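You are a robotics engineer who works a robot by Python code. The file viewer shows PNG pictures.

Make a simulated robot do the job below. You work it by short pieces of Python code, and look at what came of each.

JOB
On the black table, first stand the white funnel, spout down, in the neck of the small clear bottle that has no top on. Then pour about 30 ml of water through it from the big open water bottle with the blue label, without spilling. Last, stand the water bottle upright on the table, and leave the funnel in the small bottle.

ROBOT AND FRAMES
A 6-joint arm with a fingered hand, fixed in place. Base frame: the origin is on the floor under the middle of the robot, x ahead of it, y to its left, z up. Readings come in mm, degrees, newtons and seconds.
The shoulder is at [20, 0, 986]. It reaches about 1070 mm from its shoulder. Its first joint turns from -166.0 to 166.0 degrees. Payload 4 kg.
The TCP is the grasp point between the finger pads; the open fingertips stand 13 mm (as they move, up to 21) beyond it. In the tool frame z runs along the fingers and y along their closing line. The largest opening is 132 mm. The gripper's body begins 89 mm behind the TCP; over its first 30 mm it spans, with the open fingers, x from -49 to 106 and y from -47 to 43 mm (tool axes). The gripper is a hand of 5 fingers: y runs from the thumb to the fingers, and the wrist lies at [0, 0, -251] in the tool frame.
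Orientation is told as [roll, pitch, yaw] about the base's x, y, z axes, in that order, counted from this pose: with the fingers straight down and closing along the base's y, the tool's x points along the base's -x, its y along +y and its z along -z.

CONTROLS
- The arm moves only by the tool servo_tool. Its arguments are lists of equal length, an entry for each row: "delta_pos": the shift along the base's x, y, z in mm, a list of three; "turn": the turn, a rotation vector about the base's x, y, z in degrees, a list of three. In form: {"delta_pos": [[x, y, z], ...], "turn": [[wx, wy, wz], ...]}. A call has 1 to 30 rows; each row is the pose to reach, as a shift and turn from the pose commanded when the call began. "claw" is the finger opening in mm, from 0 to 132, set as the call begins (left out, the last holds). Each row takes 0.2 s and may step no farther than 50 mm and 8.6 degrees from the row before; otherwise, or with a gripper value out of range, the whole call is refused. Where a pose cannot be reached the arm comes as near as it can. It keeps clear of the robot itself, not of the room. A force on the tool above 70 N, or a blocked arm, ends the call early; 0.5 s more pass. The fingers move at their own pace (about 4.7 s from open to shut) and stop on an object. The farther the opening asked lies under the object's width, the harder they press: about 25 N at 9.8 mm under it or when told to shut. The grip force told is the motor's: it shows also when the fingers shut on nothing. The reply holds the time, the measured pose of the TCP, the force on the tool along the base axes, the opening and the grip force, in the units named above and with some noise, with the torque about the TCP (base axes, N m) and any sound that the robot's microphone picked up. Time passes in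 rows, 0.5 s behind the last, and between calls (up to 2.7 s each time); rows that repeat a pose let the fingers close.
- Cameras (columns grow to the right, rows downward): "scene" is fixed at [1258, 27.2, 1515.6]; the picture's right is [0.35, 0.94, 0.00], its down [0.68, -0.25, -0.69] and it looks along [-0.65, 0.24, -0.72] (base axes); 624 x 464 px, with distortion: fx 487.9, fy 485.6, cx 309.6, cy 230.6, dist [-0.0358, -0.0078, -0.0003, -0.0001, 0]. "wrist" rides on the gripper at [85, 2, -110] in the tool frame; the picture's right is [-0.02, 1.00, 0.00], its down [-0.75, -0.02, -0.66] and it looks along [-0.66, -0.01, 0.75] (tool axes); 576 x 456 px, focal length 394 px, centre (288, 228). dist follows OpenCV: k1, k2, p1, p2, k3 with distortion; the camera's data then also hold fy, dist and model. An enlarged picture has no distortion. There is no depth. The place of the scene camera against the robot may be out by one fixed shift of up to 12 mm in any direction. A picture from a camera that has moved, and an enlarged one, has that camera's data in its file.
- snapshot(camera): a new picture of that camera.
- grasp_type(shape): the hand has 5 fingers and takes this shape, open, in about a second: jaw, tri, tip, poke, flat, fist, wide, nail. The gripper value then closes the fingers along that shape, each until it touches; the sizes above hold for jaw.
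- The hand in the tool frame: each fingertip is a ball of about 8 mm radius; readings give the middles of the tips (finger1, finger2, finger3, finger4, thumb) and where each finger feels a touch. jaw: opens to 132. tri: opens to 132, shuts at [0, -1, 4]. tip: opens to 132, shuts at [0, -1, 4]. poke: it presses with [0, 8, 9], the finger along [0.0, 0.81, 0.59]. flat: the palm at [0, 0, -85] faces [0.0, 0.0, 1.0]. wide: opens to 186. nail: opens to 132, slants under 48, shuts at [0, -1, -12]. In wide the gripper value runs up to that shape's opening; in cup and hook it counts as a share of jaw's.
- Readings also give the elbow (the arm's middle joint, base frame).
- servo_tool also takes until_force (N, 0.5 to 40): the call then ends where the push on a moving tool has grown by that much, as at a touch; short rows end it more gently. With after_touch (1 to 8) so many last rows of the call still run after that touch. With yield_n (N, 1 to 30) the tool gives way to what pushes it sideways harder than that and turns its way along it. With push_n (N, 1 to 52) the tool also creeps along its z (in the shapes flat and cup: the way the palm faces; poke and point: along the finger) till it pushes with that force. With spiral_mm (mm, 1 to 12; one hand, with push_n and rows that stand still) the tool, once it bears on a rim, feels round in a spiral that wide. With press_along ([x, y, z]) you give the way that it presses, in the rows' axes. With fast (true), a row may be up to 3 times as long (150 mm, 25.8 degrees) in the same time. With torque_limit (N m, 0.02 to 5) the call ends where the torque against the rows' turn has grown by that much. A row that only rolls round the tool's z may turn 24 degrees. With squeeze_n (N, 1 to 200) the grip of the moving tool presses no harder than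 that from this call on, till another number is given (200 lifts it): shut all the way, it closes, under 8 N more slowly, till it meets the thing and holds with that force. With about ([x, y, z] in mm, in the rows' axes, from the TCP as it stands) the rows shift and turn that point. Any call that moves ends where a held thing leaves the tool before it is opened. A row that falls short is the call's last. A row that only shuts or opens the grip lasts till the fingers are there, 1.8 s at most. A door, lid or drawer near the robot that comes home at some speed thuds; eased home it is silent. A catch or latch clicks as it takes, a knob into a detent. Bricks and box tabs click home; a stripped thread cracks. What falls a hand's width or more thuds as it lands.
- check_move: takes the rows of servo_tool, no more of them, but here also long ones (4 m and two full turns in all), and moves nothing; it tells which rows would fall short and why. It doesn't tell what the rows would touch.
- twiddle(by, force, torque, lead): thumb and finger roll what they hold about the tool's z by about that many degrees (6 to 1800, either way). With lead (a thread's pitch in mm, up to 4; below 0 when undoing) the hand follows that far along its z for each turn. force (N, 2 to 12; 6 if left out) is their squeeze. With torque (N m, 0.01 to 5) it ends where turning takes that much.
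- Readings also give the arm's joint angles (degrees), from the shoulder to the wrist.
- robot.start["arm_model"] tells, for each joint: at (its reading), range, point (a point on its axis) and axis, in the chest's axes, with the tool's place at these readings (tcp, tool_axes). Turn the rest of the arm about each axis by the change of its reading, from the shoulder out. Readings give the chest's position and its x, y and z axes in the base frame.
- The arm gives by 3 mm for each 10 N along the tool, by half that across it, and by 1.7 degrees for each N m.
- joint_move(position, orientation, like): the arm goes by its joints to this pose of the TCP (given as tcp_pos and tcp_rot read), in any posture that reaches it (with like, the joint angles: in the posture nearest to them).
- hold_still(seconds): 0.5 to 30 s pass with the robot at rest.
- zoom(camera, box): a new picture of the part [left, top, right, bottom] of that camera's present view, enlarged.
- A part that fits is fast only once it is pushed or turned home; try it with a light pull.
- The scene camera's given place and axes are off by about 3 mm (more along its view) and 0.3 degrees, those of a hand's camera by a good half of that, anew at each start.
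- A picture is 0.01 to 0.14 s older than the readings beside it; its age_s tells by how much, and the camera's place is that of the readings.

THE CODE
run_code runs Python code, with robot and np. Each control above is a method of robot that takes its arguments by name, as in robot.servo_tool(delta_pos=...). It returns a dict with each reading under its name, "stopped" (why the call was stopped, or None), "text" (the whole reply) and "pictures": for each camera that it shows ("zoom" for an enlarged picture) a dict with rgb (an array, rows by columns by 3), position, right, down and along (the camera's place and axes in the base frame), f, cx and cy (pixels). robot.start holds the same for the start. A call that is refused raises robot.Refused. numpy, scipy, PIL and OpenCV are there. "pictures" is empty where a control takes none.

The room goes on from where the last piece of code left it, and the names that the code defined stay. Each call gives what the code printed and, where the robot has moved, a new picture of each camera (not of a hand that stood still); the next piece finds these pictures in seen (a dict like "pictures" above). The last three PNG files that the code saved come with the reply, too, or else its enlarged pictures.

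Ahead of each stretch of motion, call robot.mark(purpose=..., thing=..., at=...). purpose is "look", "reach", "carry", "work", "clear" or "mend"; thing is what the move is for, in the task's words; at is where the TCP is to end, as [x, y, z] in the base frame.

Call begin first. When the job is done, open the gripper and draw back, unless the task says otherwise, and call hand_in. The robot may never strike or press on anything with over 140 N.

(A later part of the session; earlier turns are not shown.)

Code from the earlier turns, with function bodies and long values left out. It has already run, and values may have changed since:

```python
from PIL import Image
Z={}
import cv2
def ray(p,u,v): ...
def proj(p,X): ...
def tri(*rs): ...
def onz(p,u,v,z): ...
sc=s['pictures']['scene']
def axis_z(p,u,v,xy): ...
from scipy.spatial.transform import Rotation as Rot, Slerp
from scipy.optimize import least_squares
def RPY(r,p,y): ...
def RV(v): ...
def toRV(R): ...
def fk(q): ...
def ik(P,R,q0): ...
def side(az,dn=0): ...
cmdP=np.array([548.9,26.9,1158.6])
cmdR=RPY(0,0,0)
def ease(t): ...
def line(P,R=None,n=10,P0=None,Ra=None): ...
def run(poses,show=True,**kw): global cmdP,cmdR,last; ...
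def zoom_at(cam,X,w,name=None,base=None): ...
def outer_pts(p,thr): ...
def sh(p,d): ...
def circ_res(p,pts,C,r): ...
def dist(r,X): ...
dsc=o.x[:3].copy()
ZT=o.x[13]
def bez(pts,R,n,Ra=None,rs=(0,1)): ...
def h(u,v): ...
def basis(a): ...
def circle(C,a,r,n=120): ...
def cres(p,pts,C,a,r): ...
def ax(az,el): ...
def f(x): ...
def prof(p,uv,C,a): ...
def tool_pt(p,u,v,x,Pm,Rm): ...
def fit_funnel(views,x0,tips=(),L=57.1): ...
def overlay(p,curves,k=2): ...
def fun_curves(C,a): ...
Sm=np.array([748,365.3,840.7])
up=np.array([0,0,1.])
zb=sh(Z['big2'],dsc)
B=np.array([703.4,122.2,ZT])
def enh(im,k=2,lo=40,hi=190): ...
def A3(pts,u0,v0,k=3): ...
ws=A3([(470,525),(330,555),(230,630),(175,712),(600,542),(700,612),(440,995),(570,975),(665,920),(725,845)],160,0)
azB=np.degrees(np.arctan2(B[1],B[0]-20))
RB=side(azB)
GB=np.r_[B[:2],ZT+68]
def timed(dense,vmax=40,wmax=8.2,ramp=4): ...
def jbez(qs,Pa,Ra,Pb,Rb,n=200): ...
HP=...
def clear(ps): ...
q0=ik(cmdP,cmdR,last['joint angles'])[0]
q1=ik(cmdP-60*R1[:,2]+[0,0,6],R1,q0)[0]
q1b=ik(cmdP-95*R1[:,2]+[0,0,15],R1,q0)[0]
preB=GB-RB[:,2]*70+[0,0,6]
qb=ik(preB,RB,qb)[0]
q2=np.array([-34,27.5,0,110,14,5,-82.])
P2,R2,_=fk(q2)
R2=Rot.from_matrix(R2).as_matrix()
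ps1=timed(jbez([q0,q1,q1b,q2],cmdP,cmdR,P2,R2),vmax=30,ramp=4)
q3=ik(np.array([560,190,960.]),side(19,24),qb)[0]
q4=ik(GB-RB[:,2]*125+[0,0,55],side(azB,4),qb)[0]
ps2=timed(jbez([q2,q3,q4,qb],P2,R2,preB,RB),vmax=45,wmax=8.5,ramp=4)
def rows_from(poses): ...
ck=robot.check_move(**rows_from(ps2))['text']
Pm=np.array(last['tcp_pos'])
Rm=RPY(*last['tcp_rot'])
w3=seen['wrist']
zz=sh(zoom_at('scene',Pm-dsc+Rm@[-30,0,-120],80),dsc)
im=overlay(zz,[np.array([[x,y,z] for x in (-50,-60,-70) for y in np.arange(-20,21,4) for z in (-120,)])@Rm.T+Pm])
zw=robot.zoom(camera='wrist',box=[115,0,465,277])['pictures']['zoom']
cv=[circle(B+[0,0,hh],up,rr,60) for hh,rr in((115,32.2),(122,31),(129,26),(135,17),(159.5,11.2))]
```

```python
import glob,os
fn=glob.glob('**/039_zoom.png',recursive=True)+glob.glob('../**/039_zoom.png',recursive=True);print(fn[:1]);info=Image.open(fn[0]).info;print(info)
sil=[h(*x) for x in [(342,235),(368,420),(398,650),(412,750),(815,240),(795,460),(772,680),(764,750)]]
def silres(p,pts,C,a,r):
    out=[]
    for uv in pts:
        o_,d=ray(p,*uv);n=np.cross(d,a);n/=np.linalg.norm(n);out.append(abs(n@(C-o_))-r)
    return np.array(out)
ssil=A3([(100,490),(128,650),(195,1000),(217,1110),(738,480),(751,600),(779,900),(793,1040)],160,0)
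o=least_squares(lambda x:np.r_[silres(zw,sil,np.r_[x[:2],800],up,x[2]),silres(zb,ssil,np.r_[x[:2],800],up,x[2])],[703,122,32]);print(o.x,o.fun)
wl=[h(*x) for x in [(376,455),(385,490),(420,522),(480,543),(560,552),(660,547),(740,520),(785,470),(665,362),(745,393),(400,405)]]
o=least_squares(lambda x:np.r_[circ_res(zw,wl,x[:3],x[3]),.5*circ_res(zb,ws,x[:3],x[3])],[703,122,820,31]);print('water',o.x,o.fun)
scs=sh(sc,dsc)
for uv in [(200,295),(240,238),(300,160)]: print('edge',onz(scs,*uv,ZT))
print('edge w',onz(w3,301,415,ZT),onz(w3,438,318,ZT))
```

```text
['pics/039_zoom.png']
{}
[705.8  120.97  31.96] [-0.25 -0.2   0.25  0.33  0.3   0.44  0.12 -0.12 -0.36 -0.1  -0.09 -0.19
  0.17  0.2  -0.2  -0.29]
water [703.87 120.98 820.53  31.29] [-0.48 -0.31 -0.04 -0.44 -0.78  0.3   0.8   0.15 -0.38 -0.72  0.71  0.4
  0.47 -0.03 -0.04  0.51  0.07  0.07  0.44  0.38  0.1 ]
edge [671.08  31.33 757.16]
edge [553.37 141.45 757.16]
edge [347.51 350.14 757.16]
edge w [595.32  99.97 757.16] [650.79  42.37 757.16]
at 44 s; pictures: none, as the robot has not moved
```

```python
Pa=np.array([722.3,425.5,920.7]);Ra=RPY(.2,-12.2,32)
za=sh(zoom_at('scene',Pa-dsc+[0,0,40],130),dsc)
def tray(p,u,v,P_,R): o_,d=ray(p,u,v);return R.T@(o_-P_),R.T@d
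print(tri(tray(za,450,119,Pa,Ra),tray(zz,*h(702,717),Pm,Rm)))
B=np.array([704.2,121.0,ZT])
# inner profile and volume below the lip against tilt
ph=np.array([1,3,6,115,122,129,135,138,159.5]);pr=np.array([27,30.3,31.3,31.3,30.2,25.3,16.5,10.2,10.2])
hh=np.arange(1.25,159.5,.5);rr=np.interp(hh,ph,pr)
def vol(th,head=0):
    t=np.radians(th);lev=159.5*np.cos(t)-10.2*np.sin(t)+head
    d=np.clip((lev-hh*np.cos(t))/np.sin(t)/rr,-1,1)
    return (rr**2*(np.arccos(-d)+d*np.sqrt(1-d*d))).sum()*.5/1000
print('V0',(np.pi*rr**2)[hh<63.2].sum()*.5/1000)
for th in range(68,90,2): print(th,round(vol(th),1),round(vol(th,2),1))
zs=sh(Z['s9'],dsc);pp=cv2.convexHull(outer_pts(Z['s9'],190).astype(np.float32))[:,0,:]
FC,FA=fit_funnel([(zs,pp)],np.r_[748,365,873,0,0],[(sh(Z['s8'],dsc),(299,279),57.1),(Z['w8'],(320,183),57.1),(Z['w8'],(160,318),0)]);print(FC,FA)
Image.fromarray(overlay(zs,fun_curves(FC,FA))).save('a.png')
```

```text
(array([-61.74,   2.36, -98.45]), [array([-0.4, -0.1,  0.5]), array([ 0.4,  0.1, -0.5])])
V0 189.53806412164104
68 353.4 361.9
70 343.4 353.0
72 331.1 342.0
74 315.6 328.3
76 295.9 310.5
78 272.7 288.5
80 247.5 264.0
82 221.3 238.2
84 194.7 211.7
86 168.0 184.9
88 141.6 158.2
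rms 0.3156300694752566 2.0085447755242964
[748.09 366.95 874.76] [-0.01  0.05  1.  ]
at 44 s; pictures: a.png
```

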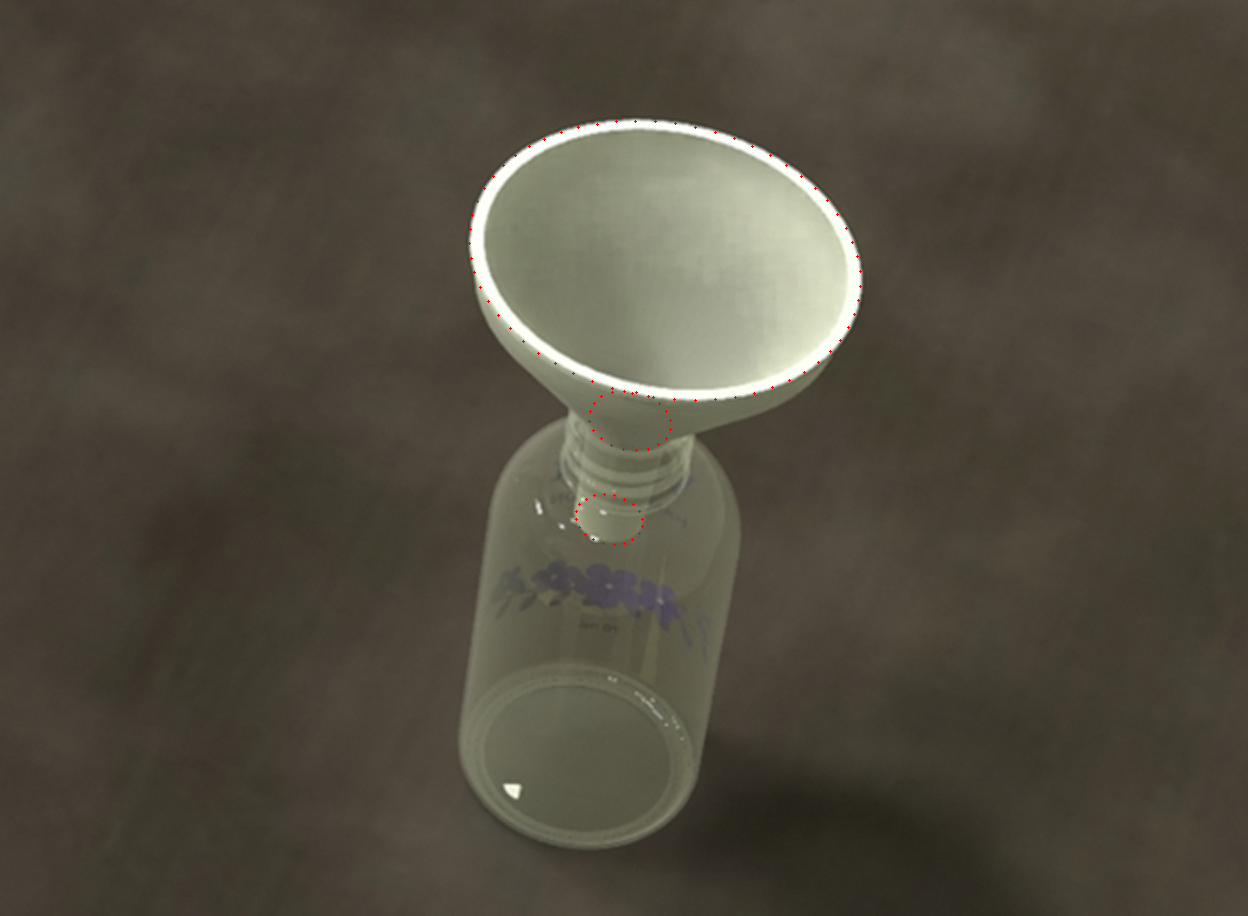

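```python
azB=np.degrees(np.arctan2(B[1],B[0]-20));RB=side(azB)
GB=B+[0,0,72]-1.0*RB[:,2]
robot.mark(purpose='reach',thing='big water bottle',at=GB.tolist())
r=run(line(GB+[-.2,-.3,0],RB,8),claw=80)
Z['s11']=zoom_at('scene',GB-dsc+[-10,0,10],130)
```

```text
clock: 46.2
tcp_pos: [702.9, 121.0, 829.5]
tcp_rot: [-87.0, 89.6, 103.1]
wrist_force: [0.8, -0.8, 0.2]
torque: [-0.02, -0.03, -0.03]
grip_width: 79.9
grasp_force: 0.0
shape: jaw
fingertips: [[35.0, 46.8, 4.5], [11.8, 48.1, 5.7], [-12.5, 46.3, 5.1], [-35.1, 47.3, 5.3], [0.1, -50.7, 3.5]]
joint angles: [-10.1, 58.6, 0.0, 122.6, 0.0, -91.2, 90.4]
elbow: [424.1, 71.7, 1184.4]
joints allow a turn about the tool's z of: [80.0, -260.0]
chest position: [1.4, -0.8, 984.7]
chest axes: [[1.0, 0.0, 0.0], [0.0, 1.0, 0.0], [0.0, 0.0, 1.0]]
cmd [703.02 120.53 829.16]
at 46 s; pictures: scene, wrist, 088_zoom.png
```

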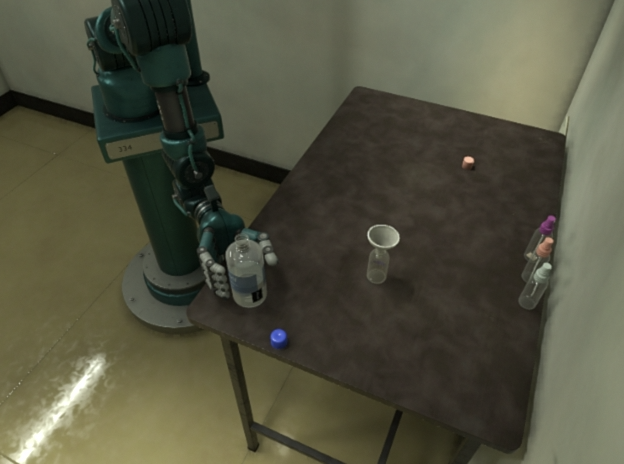

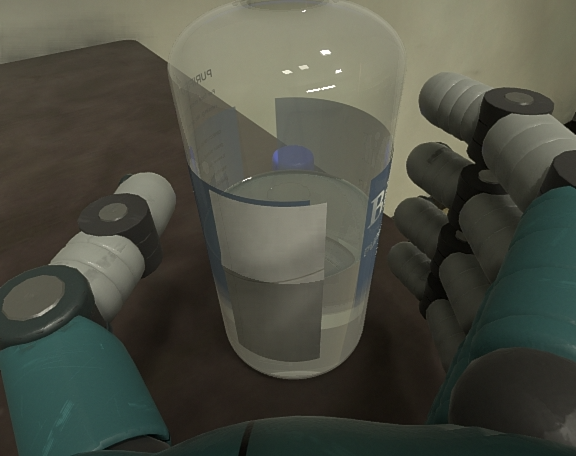

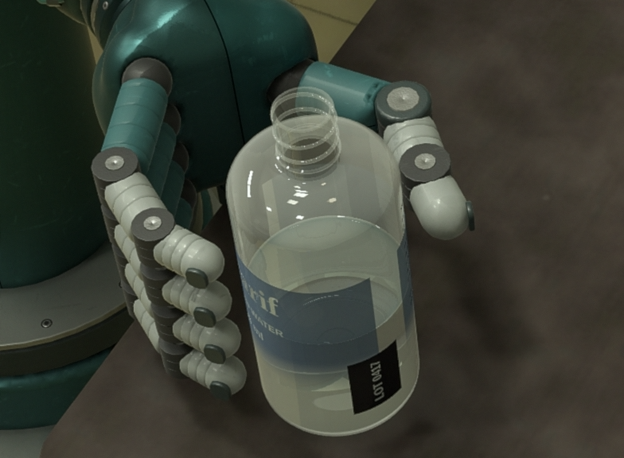

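```python
w_before=seen['wrist']
r=run([(cmdP,cmdR)]*2,claw=0,squeeze_n=16)
Z['s12']=zoom_at('scene',GB-dsc+[-10,0,10],130)
```

```text
clock: 48.0
tcp_pos: [702.7, 121.0, 829.5]
tcp_rot: [-84.0, 89.7, 106.2]
wrist_force: [0.5, 0.2, 1.1]
mean force: [-0.05, -0.25, 0.01]
torque: [0.01, -0.02, -0.02]
grip_width: 57.9
grasp_force: 16.2
shape: jaw
fingertips: [[34.2, 34.7, 4.5], [12.6, 35.4, 4.9], [-11.9, 35.3, 5.6], [-34.8, 34.7, 4.0], [-0.5, -42.1, 3.0]]
touch: [[35.1, 28.9, 6.4], [10.8, 29.1, 6.3], [-12.0, 28.8, 6.3], [-35.2, 29.8, 5.6], [0.1, -35.3, 1.8]]
joint angles: [-10.1, 58.6, 0.0, 122.7, 0.0, -91.2, 90.4]
elbow: [424.1, 71.7, 1184.4]
joints allow a turn about the tool's z of: [80.0, -260.0]
chest position: [1.4, -0.8, 984.7]
chest axes: [[1.0, 0.0, 0.0], [0.0, 1.0, 0.0], [0.0, 0.0, 1.0]]
cmd [703.02 120.53 829.16]
at 48 s; pictures: scene, wrist, 091_zoom.png
```

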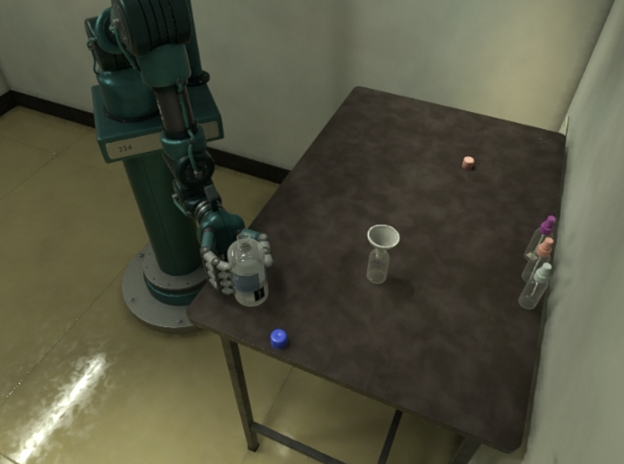

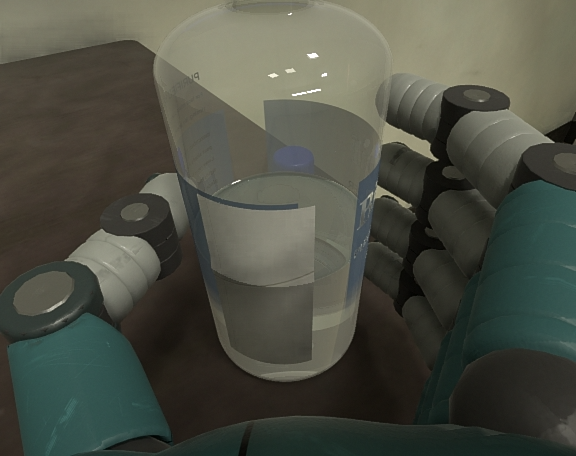

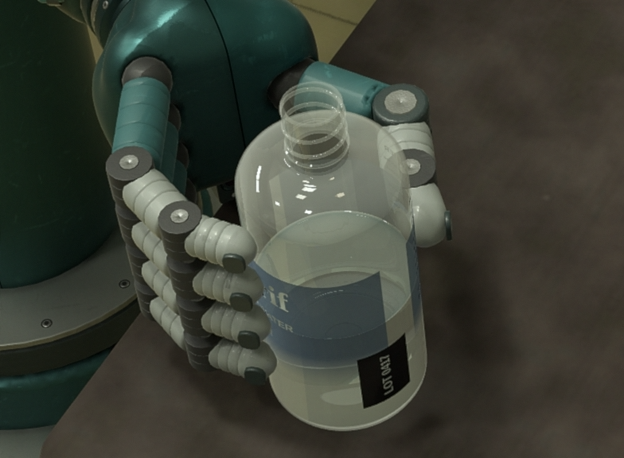

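```python
w_g=seen['wrist'];w_g2=robot.snapshot(camera='wrist')['pictures']['wrist']
def shift(a,b,box):
    x0,y0,x1,y1=box;A=cv2.cvtColor(a,cv2.COLOR_RGB2GRAY);Bb=cv2.cvtColor(b,cv2.COLOR_RGB2GRAY)
    m=cv2.matchTemplate(Bb[y0-20:y1+20,x0-20:x1+20],A[y0:y1,x0:x1],cv2.TM_CCOEFF_NORMED);_,c,_,l=cv2.minMaxLoc(m);return l[0]-20,l[1]-20,round(c,2)
d=shift(w_g['rgb'],w_g2['rgb'],(280,195,325,225));print(d)
assert abs(d[0])<=1 and abs(d[1])<=1
GBcmd=cmdP.copy()
P=cmdP+[0,0,12]
robot.mark(purpose='carry',thing='big water bottle',at=P.tolist())
r=run(line(P,RB,4))
print(shift(w_g['rgb'],robot.snapshot(camera='wrist')['pictures']['wrist']['rgb'],(280,195,325,225)))
Z['s13']=zoom_at('scene',P-dsc+[0,0,0],112)
Z['w13']=robot.zoom(camera='wrist',box=[130,0,410,222])['pictures']['zoom']
```

```text
(0, 0, 1.0)
clock: 49.2
tcp_pos: [703.2, 122.7, 841.7]
tcp_rot: [-78.8, 89.6, 111.2]
wrist_force: [-0.3, -0.6, -2.3]
torque: [-0.01, 0.02, 0.0]
grip_width: 57.8
grasp_force: 15.8
shape: jaw
fingertips: [[34.2, 34.7, 4.5], [12.6, 35.4, 4.9], [-12.4, 34.8, 5.7], [-34.8, 34.7, 4.0], [-0.5, -42.1, 3.0]]
touch: [[35.2, 28.2, 6.0], [11.1, 29.4, 5.8], [-12.1, 29.0, 6.1], [-34.9, 29.0, 6.0], [-0.1, -34.9, 2.1]]
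joint angles: [-10.1, 57.0, 0.0, 123.3, -0.4, -90.2, 89.9]
elbow: [416.2, 70.6, 1198.1]
joints allow a turn about the tool's z of: [80.0, -260.0]
chest position: [1.4, -0.8, 984.7]
chest axes: [[1.0, 0.0, 0.0], [0.0, 1.0, 0.0], [0.0, 0.0, 1.0]]
cmd [703.02 120.53 841.16]
(0, 0, 0.97)
at 49 s; pictures: scene, wrist, 096_zoom.png, 097_zoom.png
```

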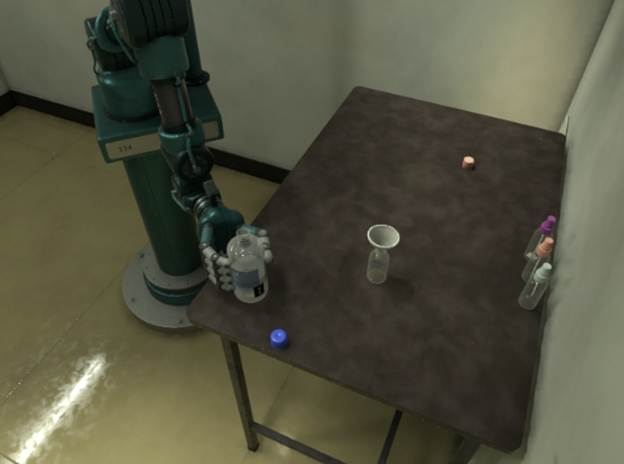

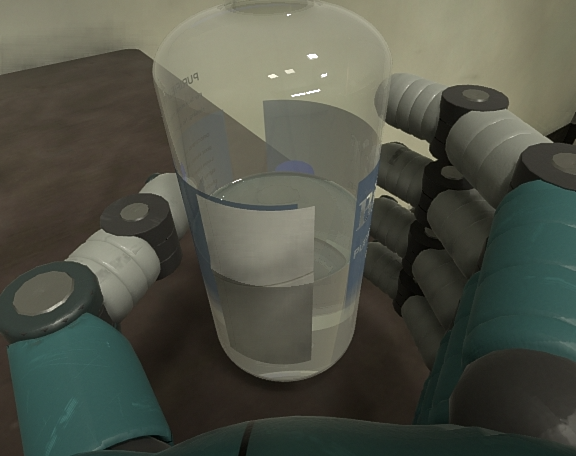

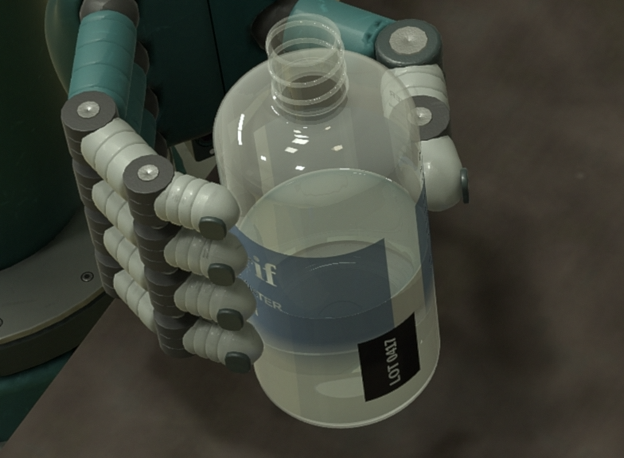

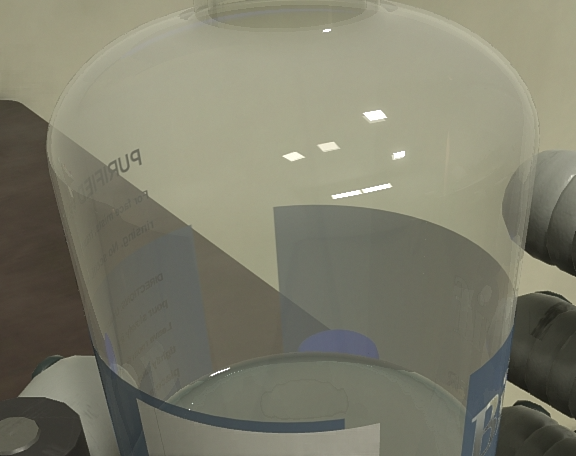

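```python
Pm=np.array(last['tcp_pos']);Rm=RPY(*last['tcp_rot'])
M=onz(sh(Z['s13'],dsc),305,43,916.7+12.2);print('mouth tool',Rm.T@(M-Pm))
w4=seen['wrist']
sl=[(154,75),(180,185),(200,268),(218,340),(391,70),(378,175),(366,275),(358,335)]
o=least_squares(lambda x:silres(w4,sl,Pm+Rm@[0,x[0],x[1]],Rm@np.array([1,x[2],0]),32.0),[-3,1,0]);print(o.x,o.fun)
Mt=np.array([87.2,-3.2,1.0]);Lt=Mt+[0,-11.2,0]
oh=np.array([0,3,60,115,119,123,127,131,134,136.5,138,145,152,159.5]);orr=np.array([28,32,32,32,31.7,30.6,28.3,24.5,20,15,12,12,12,11.3])
cv=[circle(Pm+Rm@(Mt-[159.5-a,0,0]),Rm[:,0],b,80) for a,b in zip(oh,orr)]
Image.fromarray(overlay(Z['w13'],cv[3:11])).save('a.png')
def pour_pose(th,back=6,hl=20,side_=0):
    az=20.
    for _ in range(8):
        R=RV(-th*ax(az,0))@side(az);L=FC-back*ax(az+90,0)+[0,0,hl]+side_*ax(az,0);P_=L-R@Lt;az=np.degrees(np.arctan2(P_[1],P_[0]-20))
    return P_,R
hd=np.arange(0,159.6,1.);BP=np.concatenate([circle(Mt-[159.5-a,0,0],np.array([1.,0,0]),np.interp(a,oh,orr),36) for a in hd])
from scipy.spatial import cKDTree
FT=cKDTree(np.concatenate([circle(FC-FA*a,FA,b,120) for a,b in((0,28.5),(3,27.5),(7,27.3),(15,21))]+[circle(np.r_[Sm[:2],z_],up,19.3) for z_ in (770,790,810,820)]))
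def bclear(P_,R): return FT.query(BP@R.T+P_)[0].min()
for th in (70,78,84,87):
    print(th,[(bk,hl,round(bclear(*pour_pose(th,bk,hl)),1)) for bk in (5,8) for hl in (14,18,22,30)])
print(pour_pose(85),ik(*pour_pose(85),last['joint angles']))
```

```text
mouth tool [87.18 -3.16  1.74]
[-1.59 -0.97 -0.01] [-0.82 -0.22  0.31  0.7  -0.71 -0.33  0.37  0.63]
70 [(5, 14, np.float64(0.4)), (5, 18, np.float64(0.5)), (5, 22, np.float64(0.5)), (5, 30, np.float64(2.0)), (8, 14, np.float64(0.5)), (8, 18, np.float64(0.8)), (8, 22, np.float64(1.4)), (8, 30, np.float64(4.5))]
78 [(5, 14, np.float64(0.8)), (5, 18, np.float64(1.2)), (5, 22, np.float64(2.4)), (5, 30, np.float64(7.1)), (8, 14, np.float64(2.3)), (8, 18, np.float64(3.5)), (8, 22, np.float64(5.0)), (8, 30, np.float64(9.4))]
84 [(5, 14, np.float64(1.6)), (5, 18, np.float64(3.4)), (5, 22, np.float64(5.6)), (5, 30, np.float64(10.9)), (8, 14, np.float64(4.2)), (8, 18, np.float64(6.0)), (8, 22, np.float64(7.9)), (8, 30, np.float64(13.0))]
87 [(5, 14, np.float64(2.7)), (5, 18, np.float64(4.7)), (5, 22, np.float64(7.2)), (5, 30, np.float64(12.8)), (8, 14, np.float64(5.2)), (8, 18, np.float64(7.3)), (8, 22, np.float64(9.4)), (8, 30, np.float64(14.9))]
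(array([779.52, 278.23, 901.51]), array([[-0.34,  0.03,  0.94],
       [ 0.94, -0.08,  0.34],
       [ 0.09,  1.  ,  0.  ]])) (array([-20.12,  53.9 ,   0.  , 104.98,   0.01, -68.87,   5.  ]), np.float64(4.183392174265218e-13))
at 49 s; pictures: a.png
```

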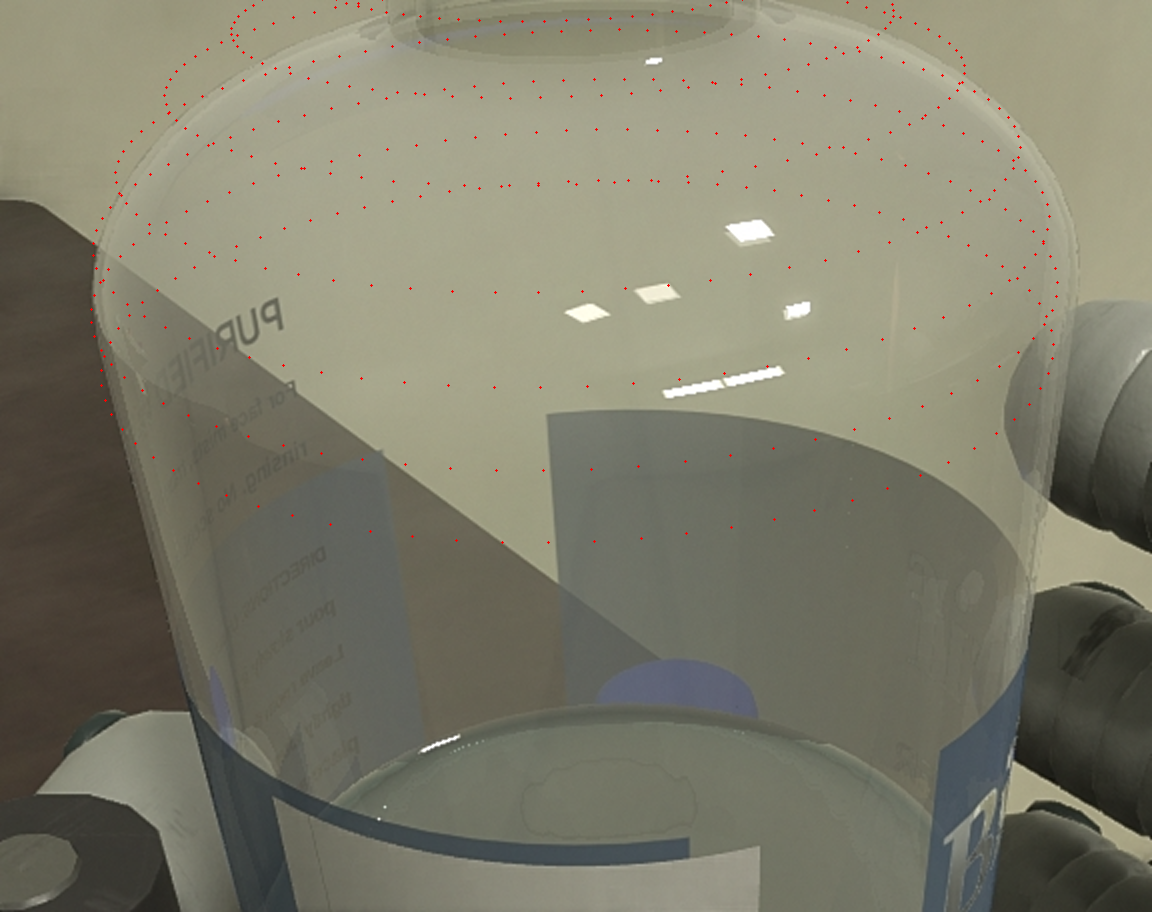

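```python
def cyl(P_): return np.array([np.hypot(P_[0]-20,P_[1]),np.degrees(np.arctan2(P_[1],P_[0]-20)),P_[2]])
def from_cyl(c,th): return np.array([20+c[0]*np.cos(np.radians(c[1])),c[0]*np.sin(np.radians(c[1])),c[2]]),RV(-th*ax(c[1],0))@side(c[1])
def mj(t): t=np.clip(t,0,1);return 10*t**3-15*t**4+6*t**5
Pp,Rp=pour_pose(76,14,26)
c0,c1=cyl(cmdP),cyl(Pp);n=28;ps=[]
for i in range(1,n+1):
    t=i/n;e=.5*(mj(t)+ease(t));c=c0+(c1-c0)*[ease(min(1,t/.85)),e,0];c[2]=c0[2]+(c1[2]-c0[2])*ease(min(1,t/.55))+8*np.sin(np.pi*t)**2
    ps.append(from_cyl(c,76*.5*(mj((t-.1)/.9)+ease(max(0,(t-.1)/.9)))))
cl=[round(bclear(*p)) for p in ps];print(cl,[round((HP@R.T+p)[:,2].min()-ZT) for p,R in ps])
ck=robot.check_move(**rows_from(ps))['text'];print(ck)
assert 'every row is in reach' in ck and min(cl)>=9
robot.mark(purpose='carry',thing='big water bottle',at=Pp.tolist())
r=run(ps)
Z['s14']=zoom_at('scene',FC-dsc+[0,-8,-12],112)
```

```text
[186, 185, 183, 180, 176, 171, 164, 158, 150, 142, 133, 123, 112, 101, 90, 78, 68, 57, 48, 40, 32, 26, 21, 17, 14, 12, 11, 11] [40, 42, 45, 48, 52, 56, 60, 63, 65, 66, 66, 65, 63, 61, 57, 54, 50, 48, 46, 44, 43, 43, 43, 42, 42, 42, 42, 42]
every row is in reach
fingertips at the last pose, as now bent (base frame): [[777.0, 297.0, 936.0], [785.0, 275.0, 931.0], [793.0, 254.0, 925.0], [800.0, 233.0, 919.0], [780.0, 282.0, 853.0]]
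clock: 55.1
tcp_pos: [781.2, 269.8, 895.5]
tcp_rot: [90.0, 14.3, -70.7]
wrist_force: [-0.4, 0.5, -1.0]
torque: [0.01, 0.02, -0.01]
grip_width: 57.7
grasp_force: 15.9
shape: jaw
fingertips: [[34.2, 34.7, 4.5], [11.1, 34.5, 5.4], [-13.0, 34.0, 6.3], [-34.8, 34.7, 4.0], [-0.5, -42.1, 3.0]]
touch: [[34.4, 29.0, 5.6], [11.1, 28.7, 6.0], [-11.7, 28.2, 5.9], [-35.0, 29.3, 5.8], [-0.3, -34.4, 2.1]]
joint angles: [-19.8, 54.6, 0.0, 105.0, 1.3, -69.7, 15.6]
elbow: [389.5, 131.9, 1215.4]
joints allow a turn about the tool's z of: [160.0, -190.0]
chest position: [1.4, -0.8, 984.7]
chest axes: [[1.0, 0.0, 0.0], [0.0, 1.0, 0.0], [0.0, 0.0, 1.0]]
cmd [781.32 270.41 893.64]
at 55 s; pictures: scene, wrist, 101_zoom.png
```

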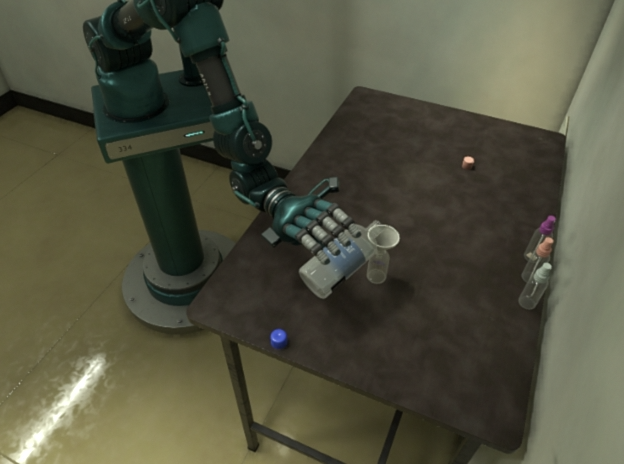

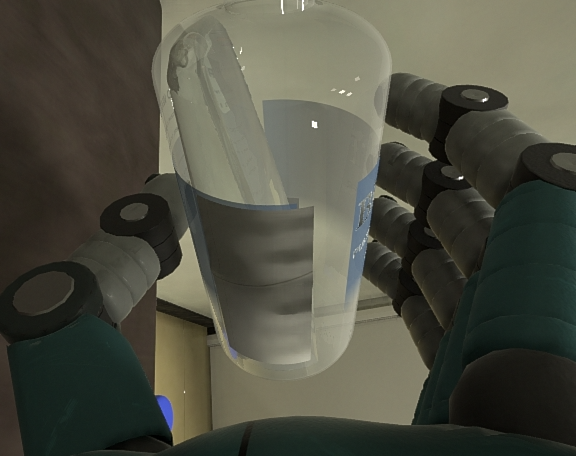

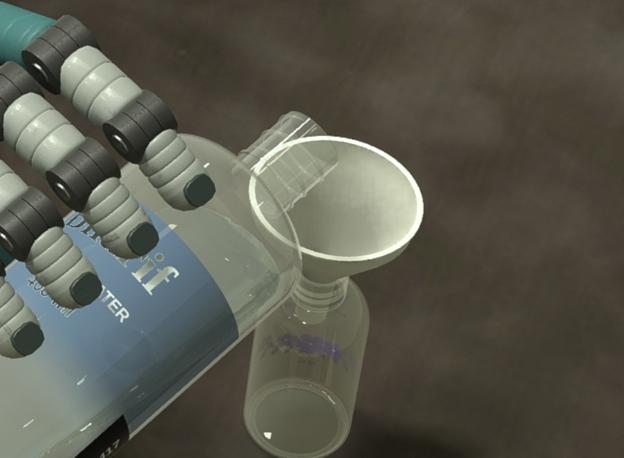

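```python
def meas():
    Pm=np.array(last['tcp_pos']);Rm=RPY(*last['tcp_rot']);return Pm,Rm,np.degrees(np.arccos(Rm[2,0]))
Pm,Rm,th=meas();print(th,'lip',Pm+Rm@Lt,Pm+Rm@Lt-FC,bclear(Pm,Rm))
zs=sh(zoom_at('scene',FC-dsc+[0,-5,-25],104),dsc)
cv=[circle(Pm+Rm@Mt,Rm[:,0],11.3,40),circle(Pm+Rm@(Mt-[44,0,0]),Rm[:,0],32,60),circle(FC,FA,28.5,40),circle(np.r_[Sm[:2],ZT+29.5],up,18.6,40)]
Image.fromarray(overlay(zs,cv)).save('a.png')
ph=np.array([1,3,6,113,120,127,133,136,159.5]);rr=np.interp(hh,ph,pr)
from scipy.optimize import brentq
hdv=brentq(lambda x:vol(th,x)-189.5,-60,20);print('head',hdv,'start',brentq(lambda t:vol(t)-189.5,70,90),brentq(lambda t:vol(t)-159.5,70,90))
def waterline(Pm,Rm,head):
    zl=(Pm+Rm@(Mt+[0,-10.2,0]))[2]+head;out=[]
    for a,b in zip(hh[::4],rr[::4]):
        c=Pm+Rm@(Mt-[159.5-a,0,0]);y=(zl-c[2])/Rm[2,1]
        if abs(y)<b: out+=[c+Rm@[0,y,s_*np.sqrt(b*b-y*y)] for s_ in(-1,1)]
    return np.array(out)
zw=robot.zoom(camera='wrist',box=[130,0,410,222])['pictures']['zoom']
Image.fromarray(overlay(zw,[waterline(Pm,Rm,hdv)])).save('b.png')
```

```text
75.70000000000002 lip [753.04 353.24 903.08] [  4.95 -13.71  28.32] 12.62778921689571
head -14.000079429045266 start 84.22884728714392 86.48762703909996
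at 56 s; pictures: a.png, b.png
```

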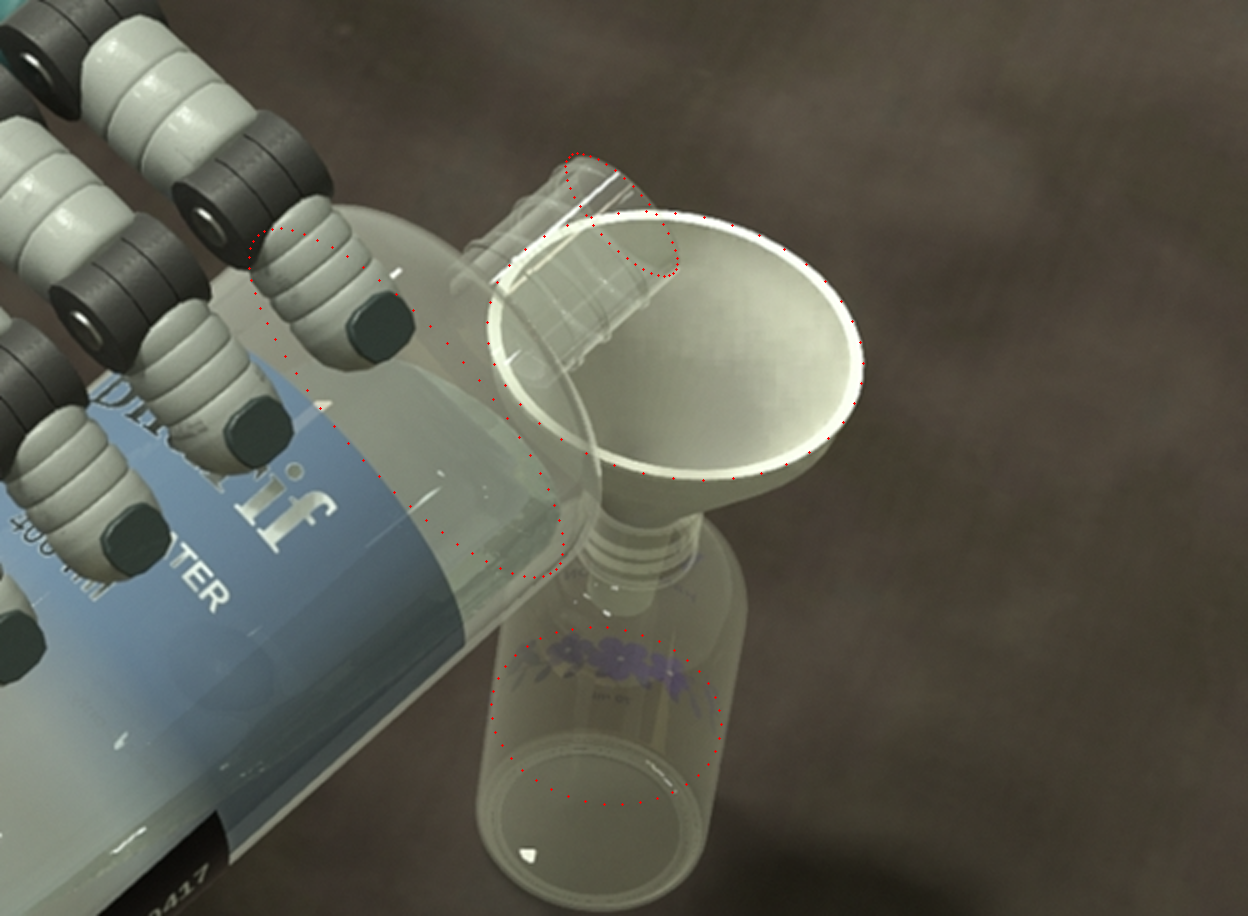

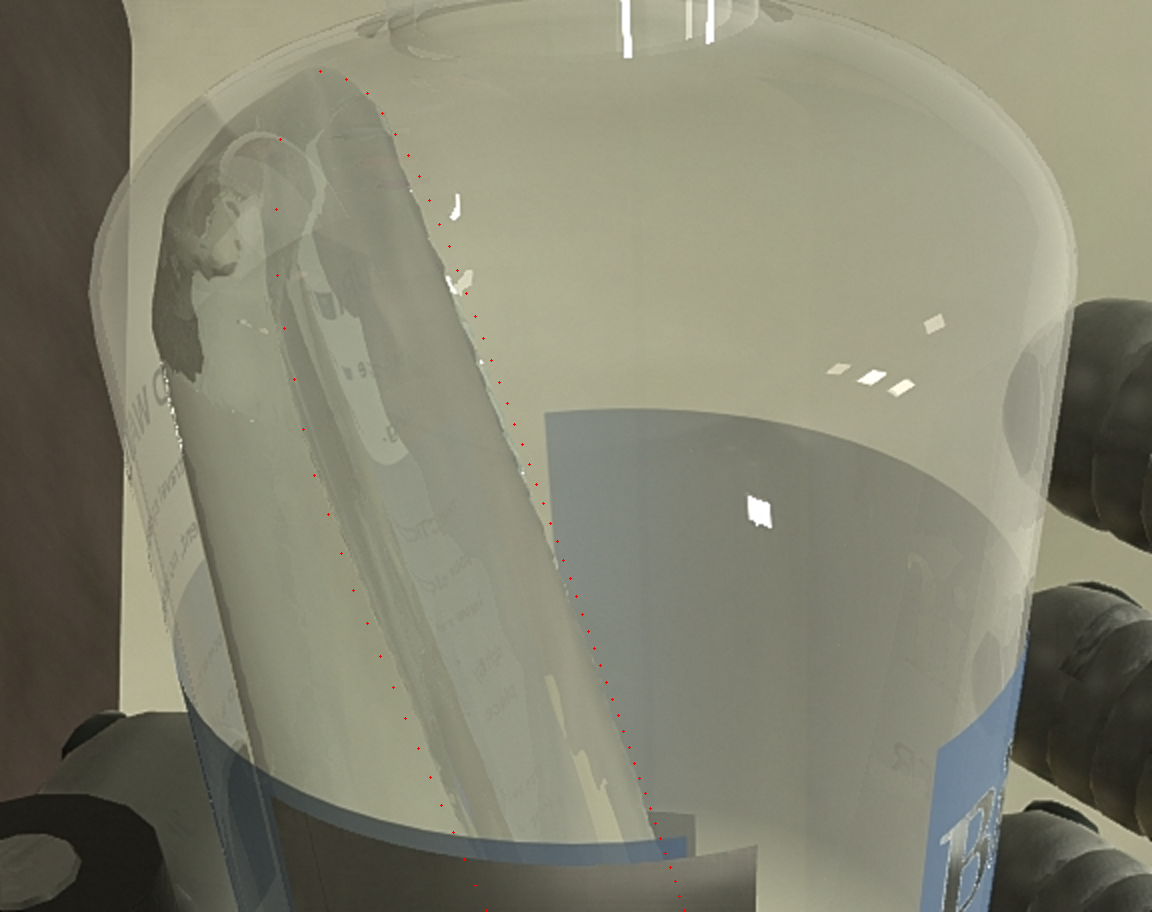

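```python
cur=np.array([76,14,26.])
def pour_to(tgt,n,hold=0,prof=ease):
    global cur
    tgt=np.array(tgt,float);ps=[pour_pose(*(cur+(tgt-cur)*prof(i/n))) for i in range(1,n+1)]
    cl=min(bclear(*p) for p in ps);assert cl>5,cl
    r=run(ps+[ps[-1]]*hold,show=False);cur=tgt
    Pm,Rm,th=meas();print('t',r['clock'],'tilt %.2f'%th,'lip',Pm+Rm@Lt-FC,'clear %.1f'%bclear(Pm,Rm),r['wrist_force'],r['joint angles'],[l for l in r['text'].split('\n') if 'sound' in l or 'hear' in l])
    return r
def look(fn='a.png'):
    zs=sh(zoom_at('scene',FC-dsc+[0,-5,-30],104),dsc)
    zw=robot.zoom(camera='wrist',box=[130,0,410,222])['pictures']['zoom']
    Image.fromarray(overlay(zs,[circle(np.r_[Sm[:2],ZT+29.5],up,18.6,24)])).save(fn)
    Pm,Rm,th=meas();Image.fromarray(overlay(zw,[waterline(Pm,Rm,0)],1)).save('b.png');return zs,zw
robot.mark(purpose='work',thing='pour 30 ml of water through the funnel',at=pour_pose(86.5,8,20)[0].tolist())
r=pour_to([82,9,21],12);zs,zw=look()
```

```text
t 58.4 tilt 81.50 lip [ 2.95 -8.62 21.78] clear 7.6 [0.3, 1.0, -1.4] [-20.0, 54.3, 0.0, 105.0, 0.7, -69.1, 9.1] []
at 59 s; pictures: scene, wrist, a.png, b.png
```

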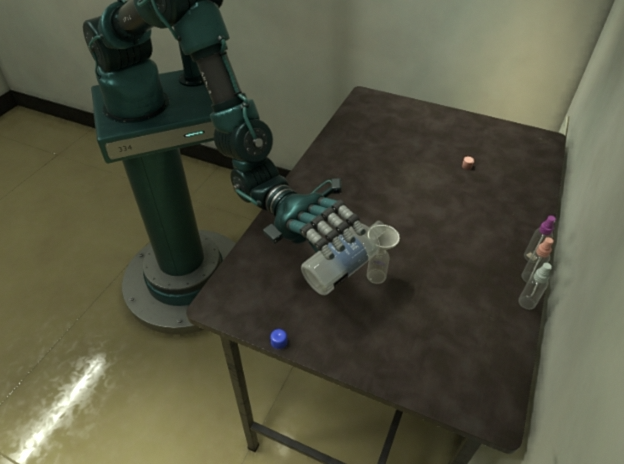

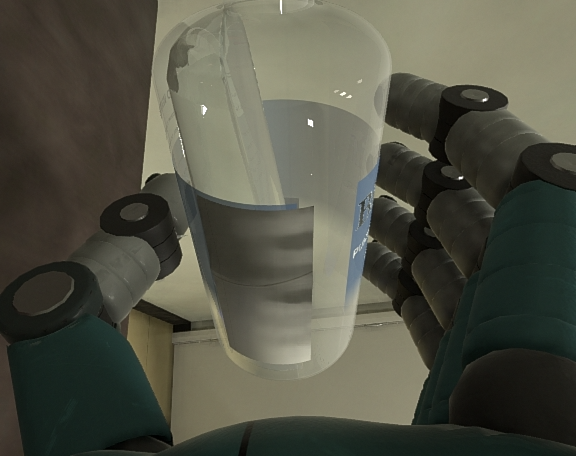

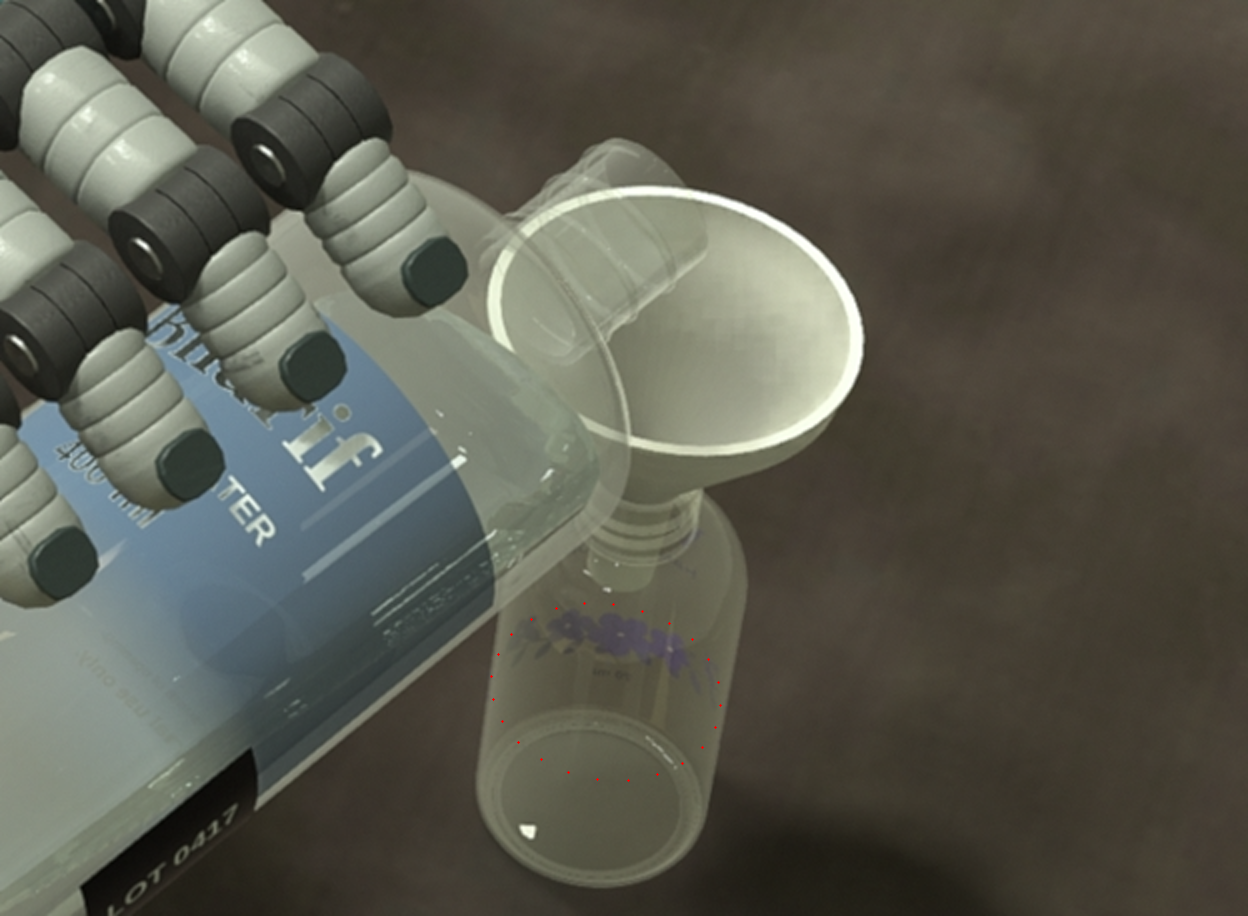

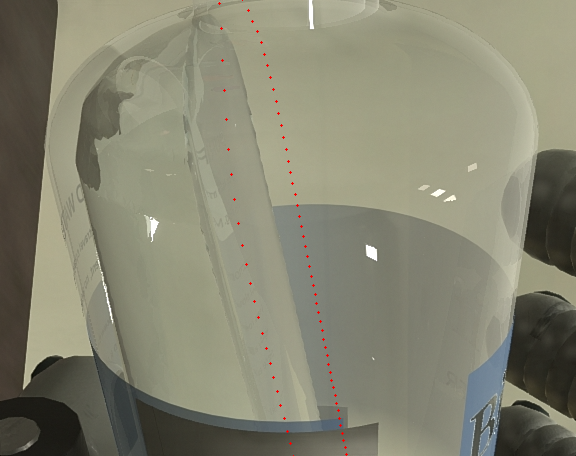

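```python
zs_empty=zs
r=pour_to([85.3,7.5,19.5],12,hold=2);zs,zw=look()
```

```text
t 61.8 tilt 85.20 lip [ 2.58 -6.96 19.19] clear 6.6 [0.1, 0.1, -2.4] [-20.3, 54.0, 0.0, 105.1, 1.4, -69.2, 6.2] []
at 62 s; pictures: scene, wrist, a.png, b.png
```

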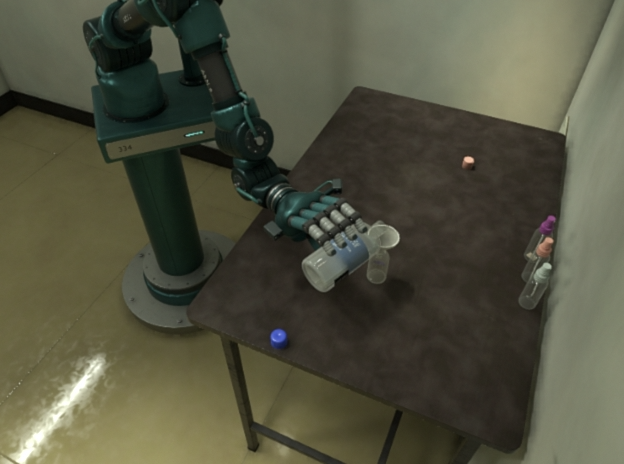

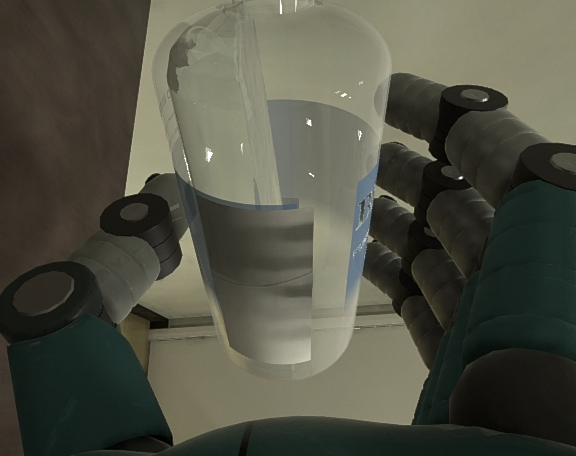

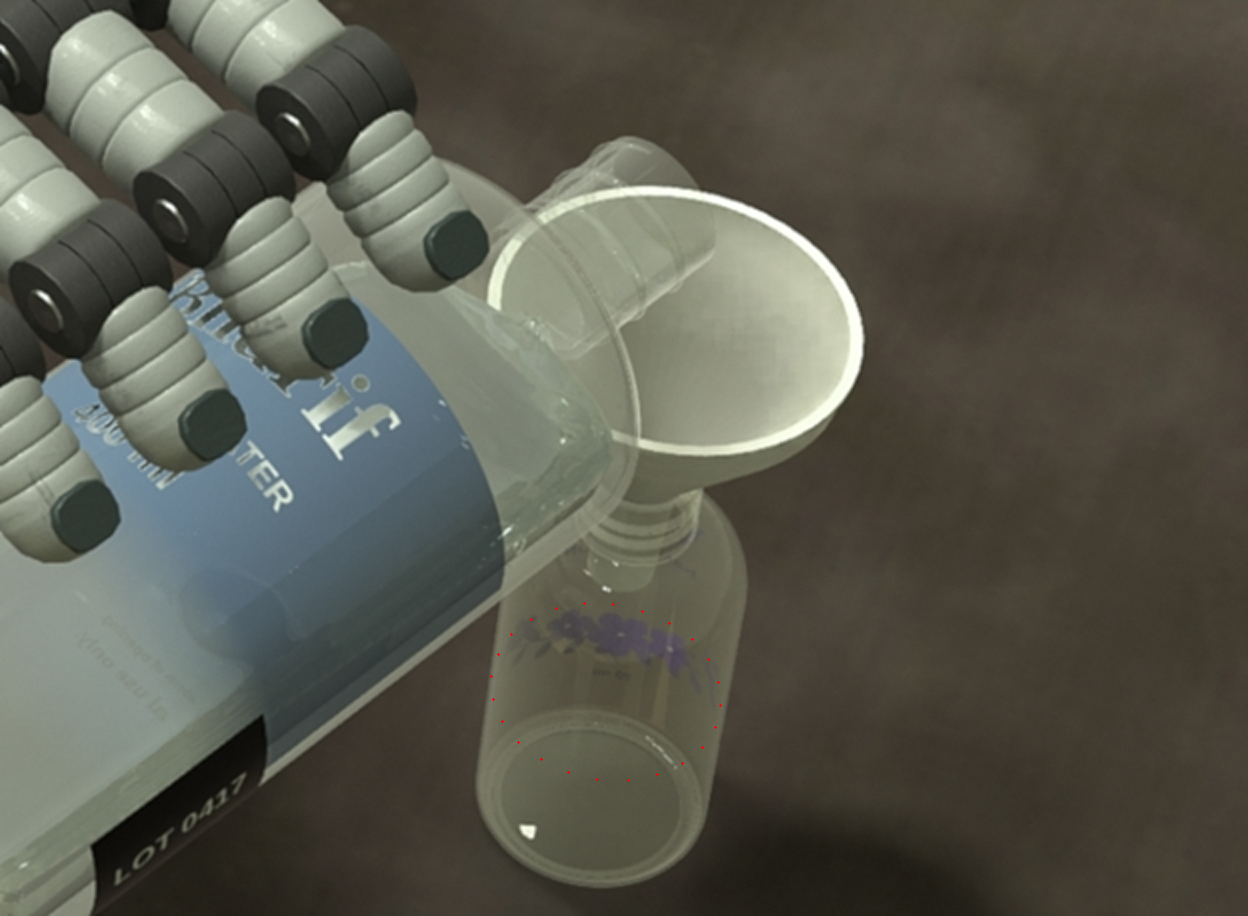

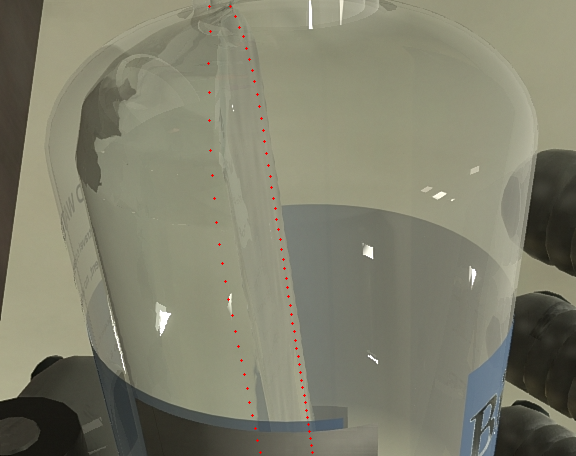

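```python
r=pour_to([86.3,7.5,19.5],5,hold=2);zs,zw=look()
```

```text
t 63.5 tilt 86.10 lip [ 3.53 -6.04 19.6 ] clear 6.7 [1.2, 0.0, -1.8] [-20.5, 53.8, 0.0, 105.0, 1.8, -68.7, 5.6] []
at 64 s; pictures: scene, wrist, a.png, b.png
```

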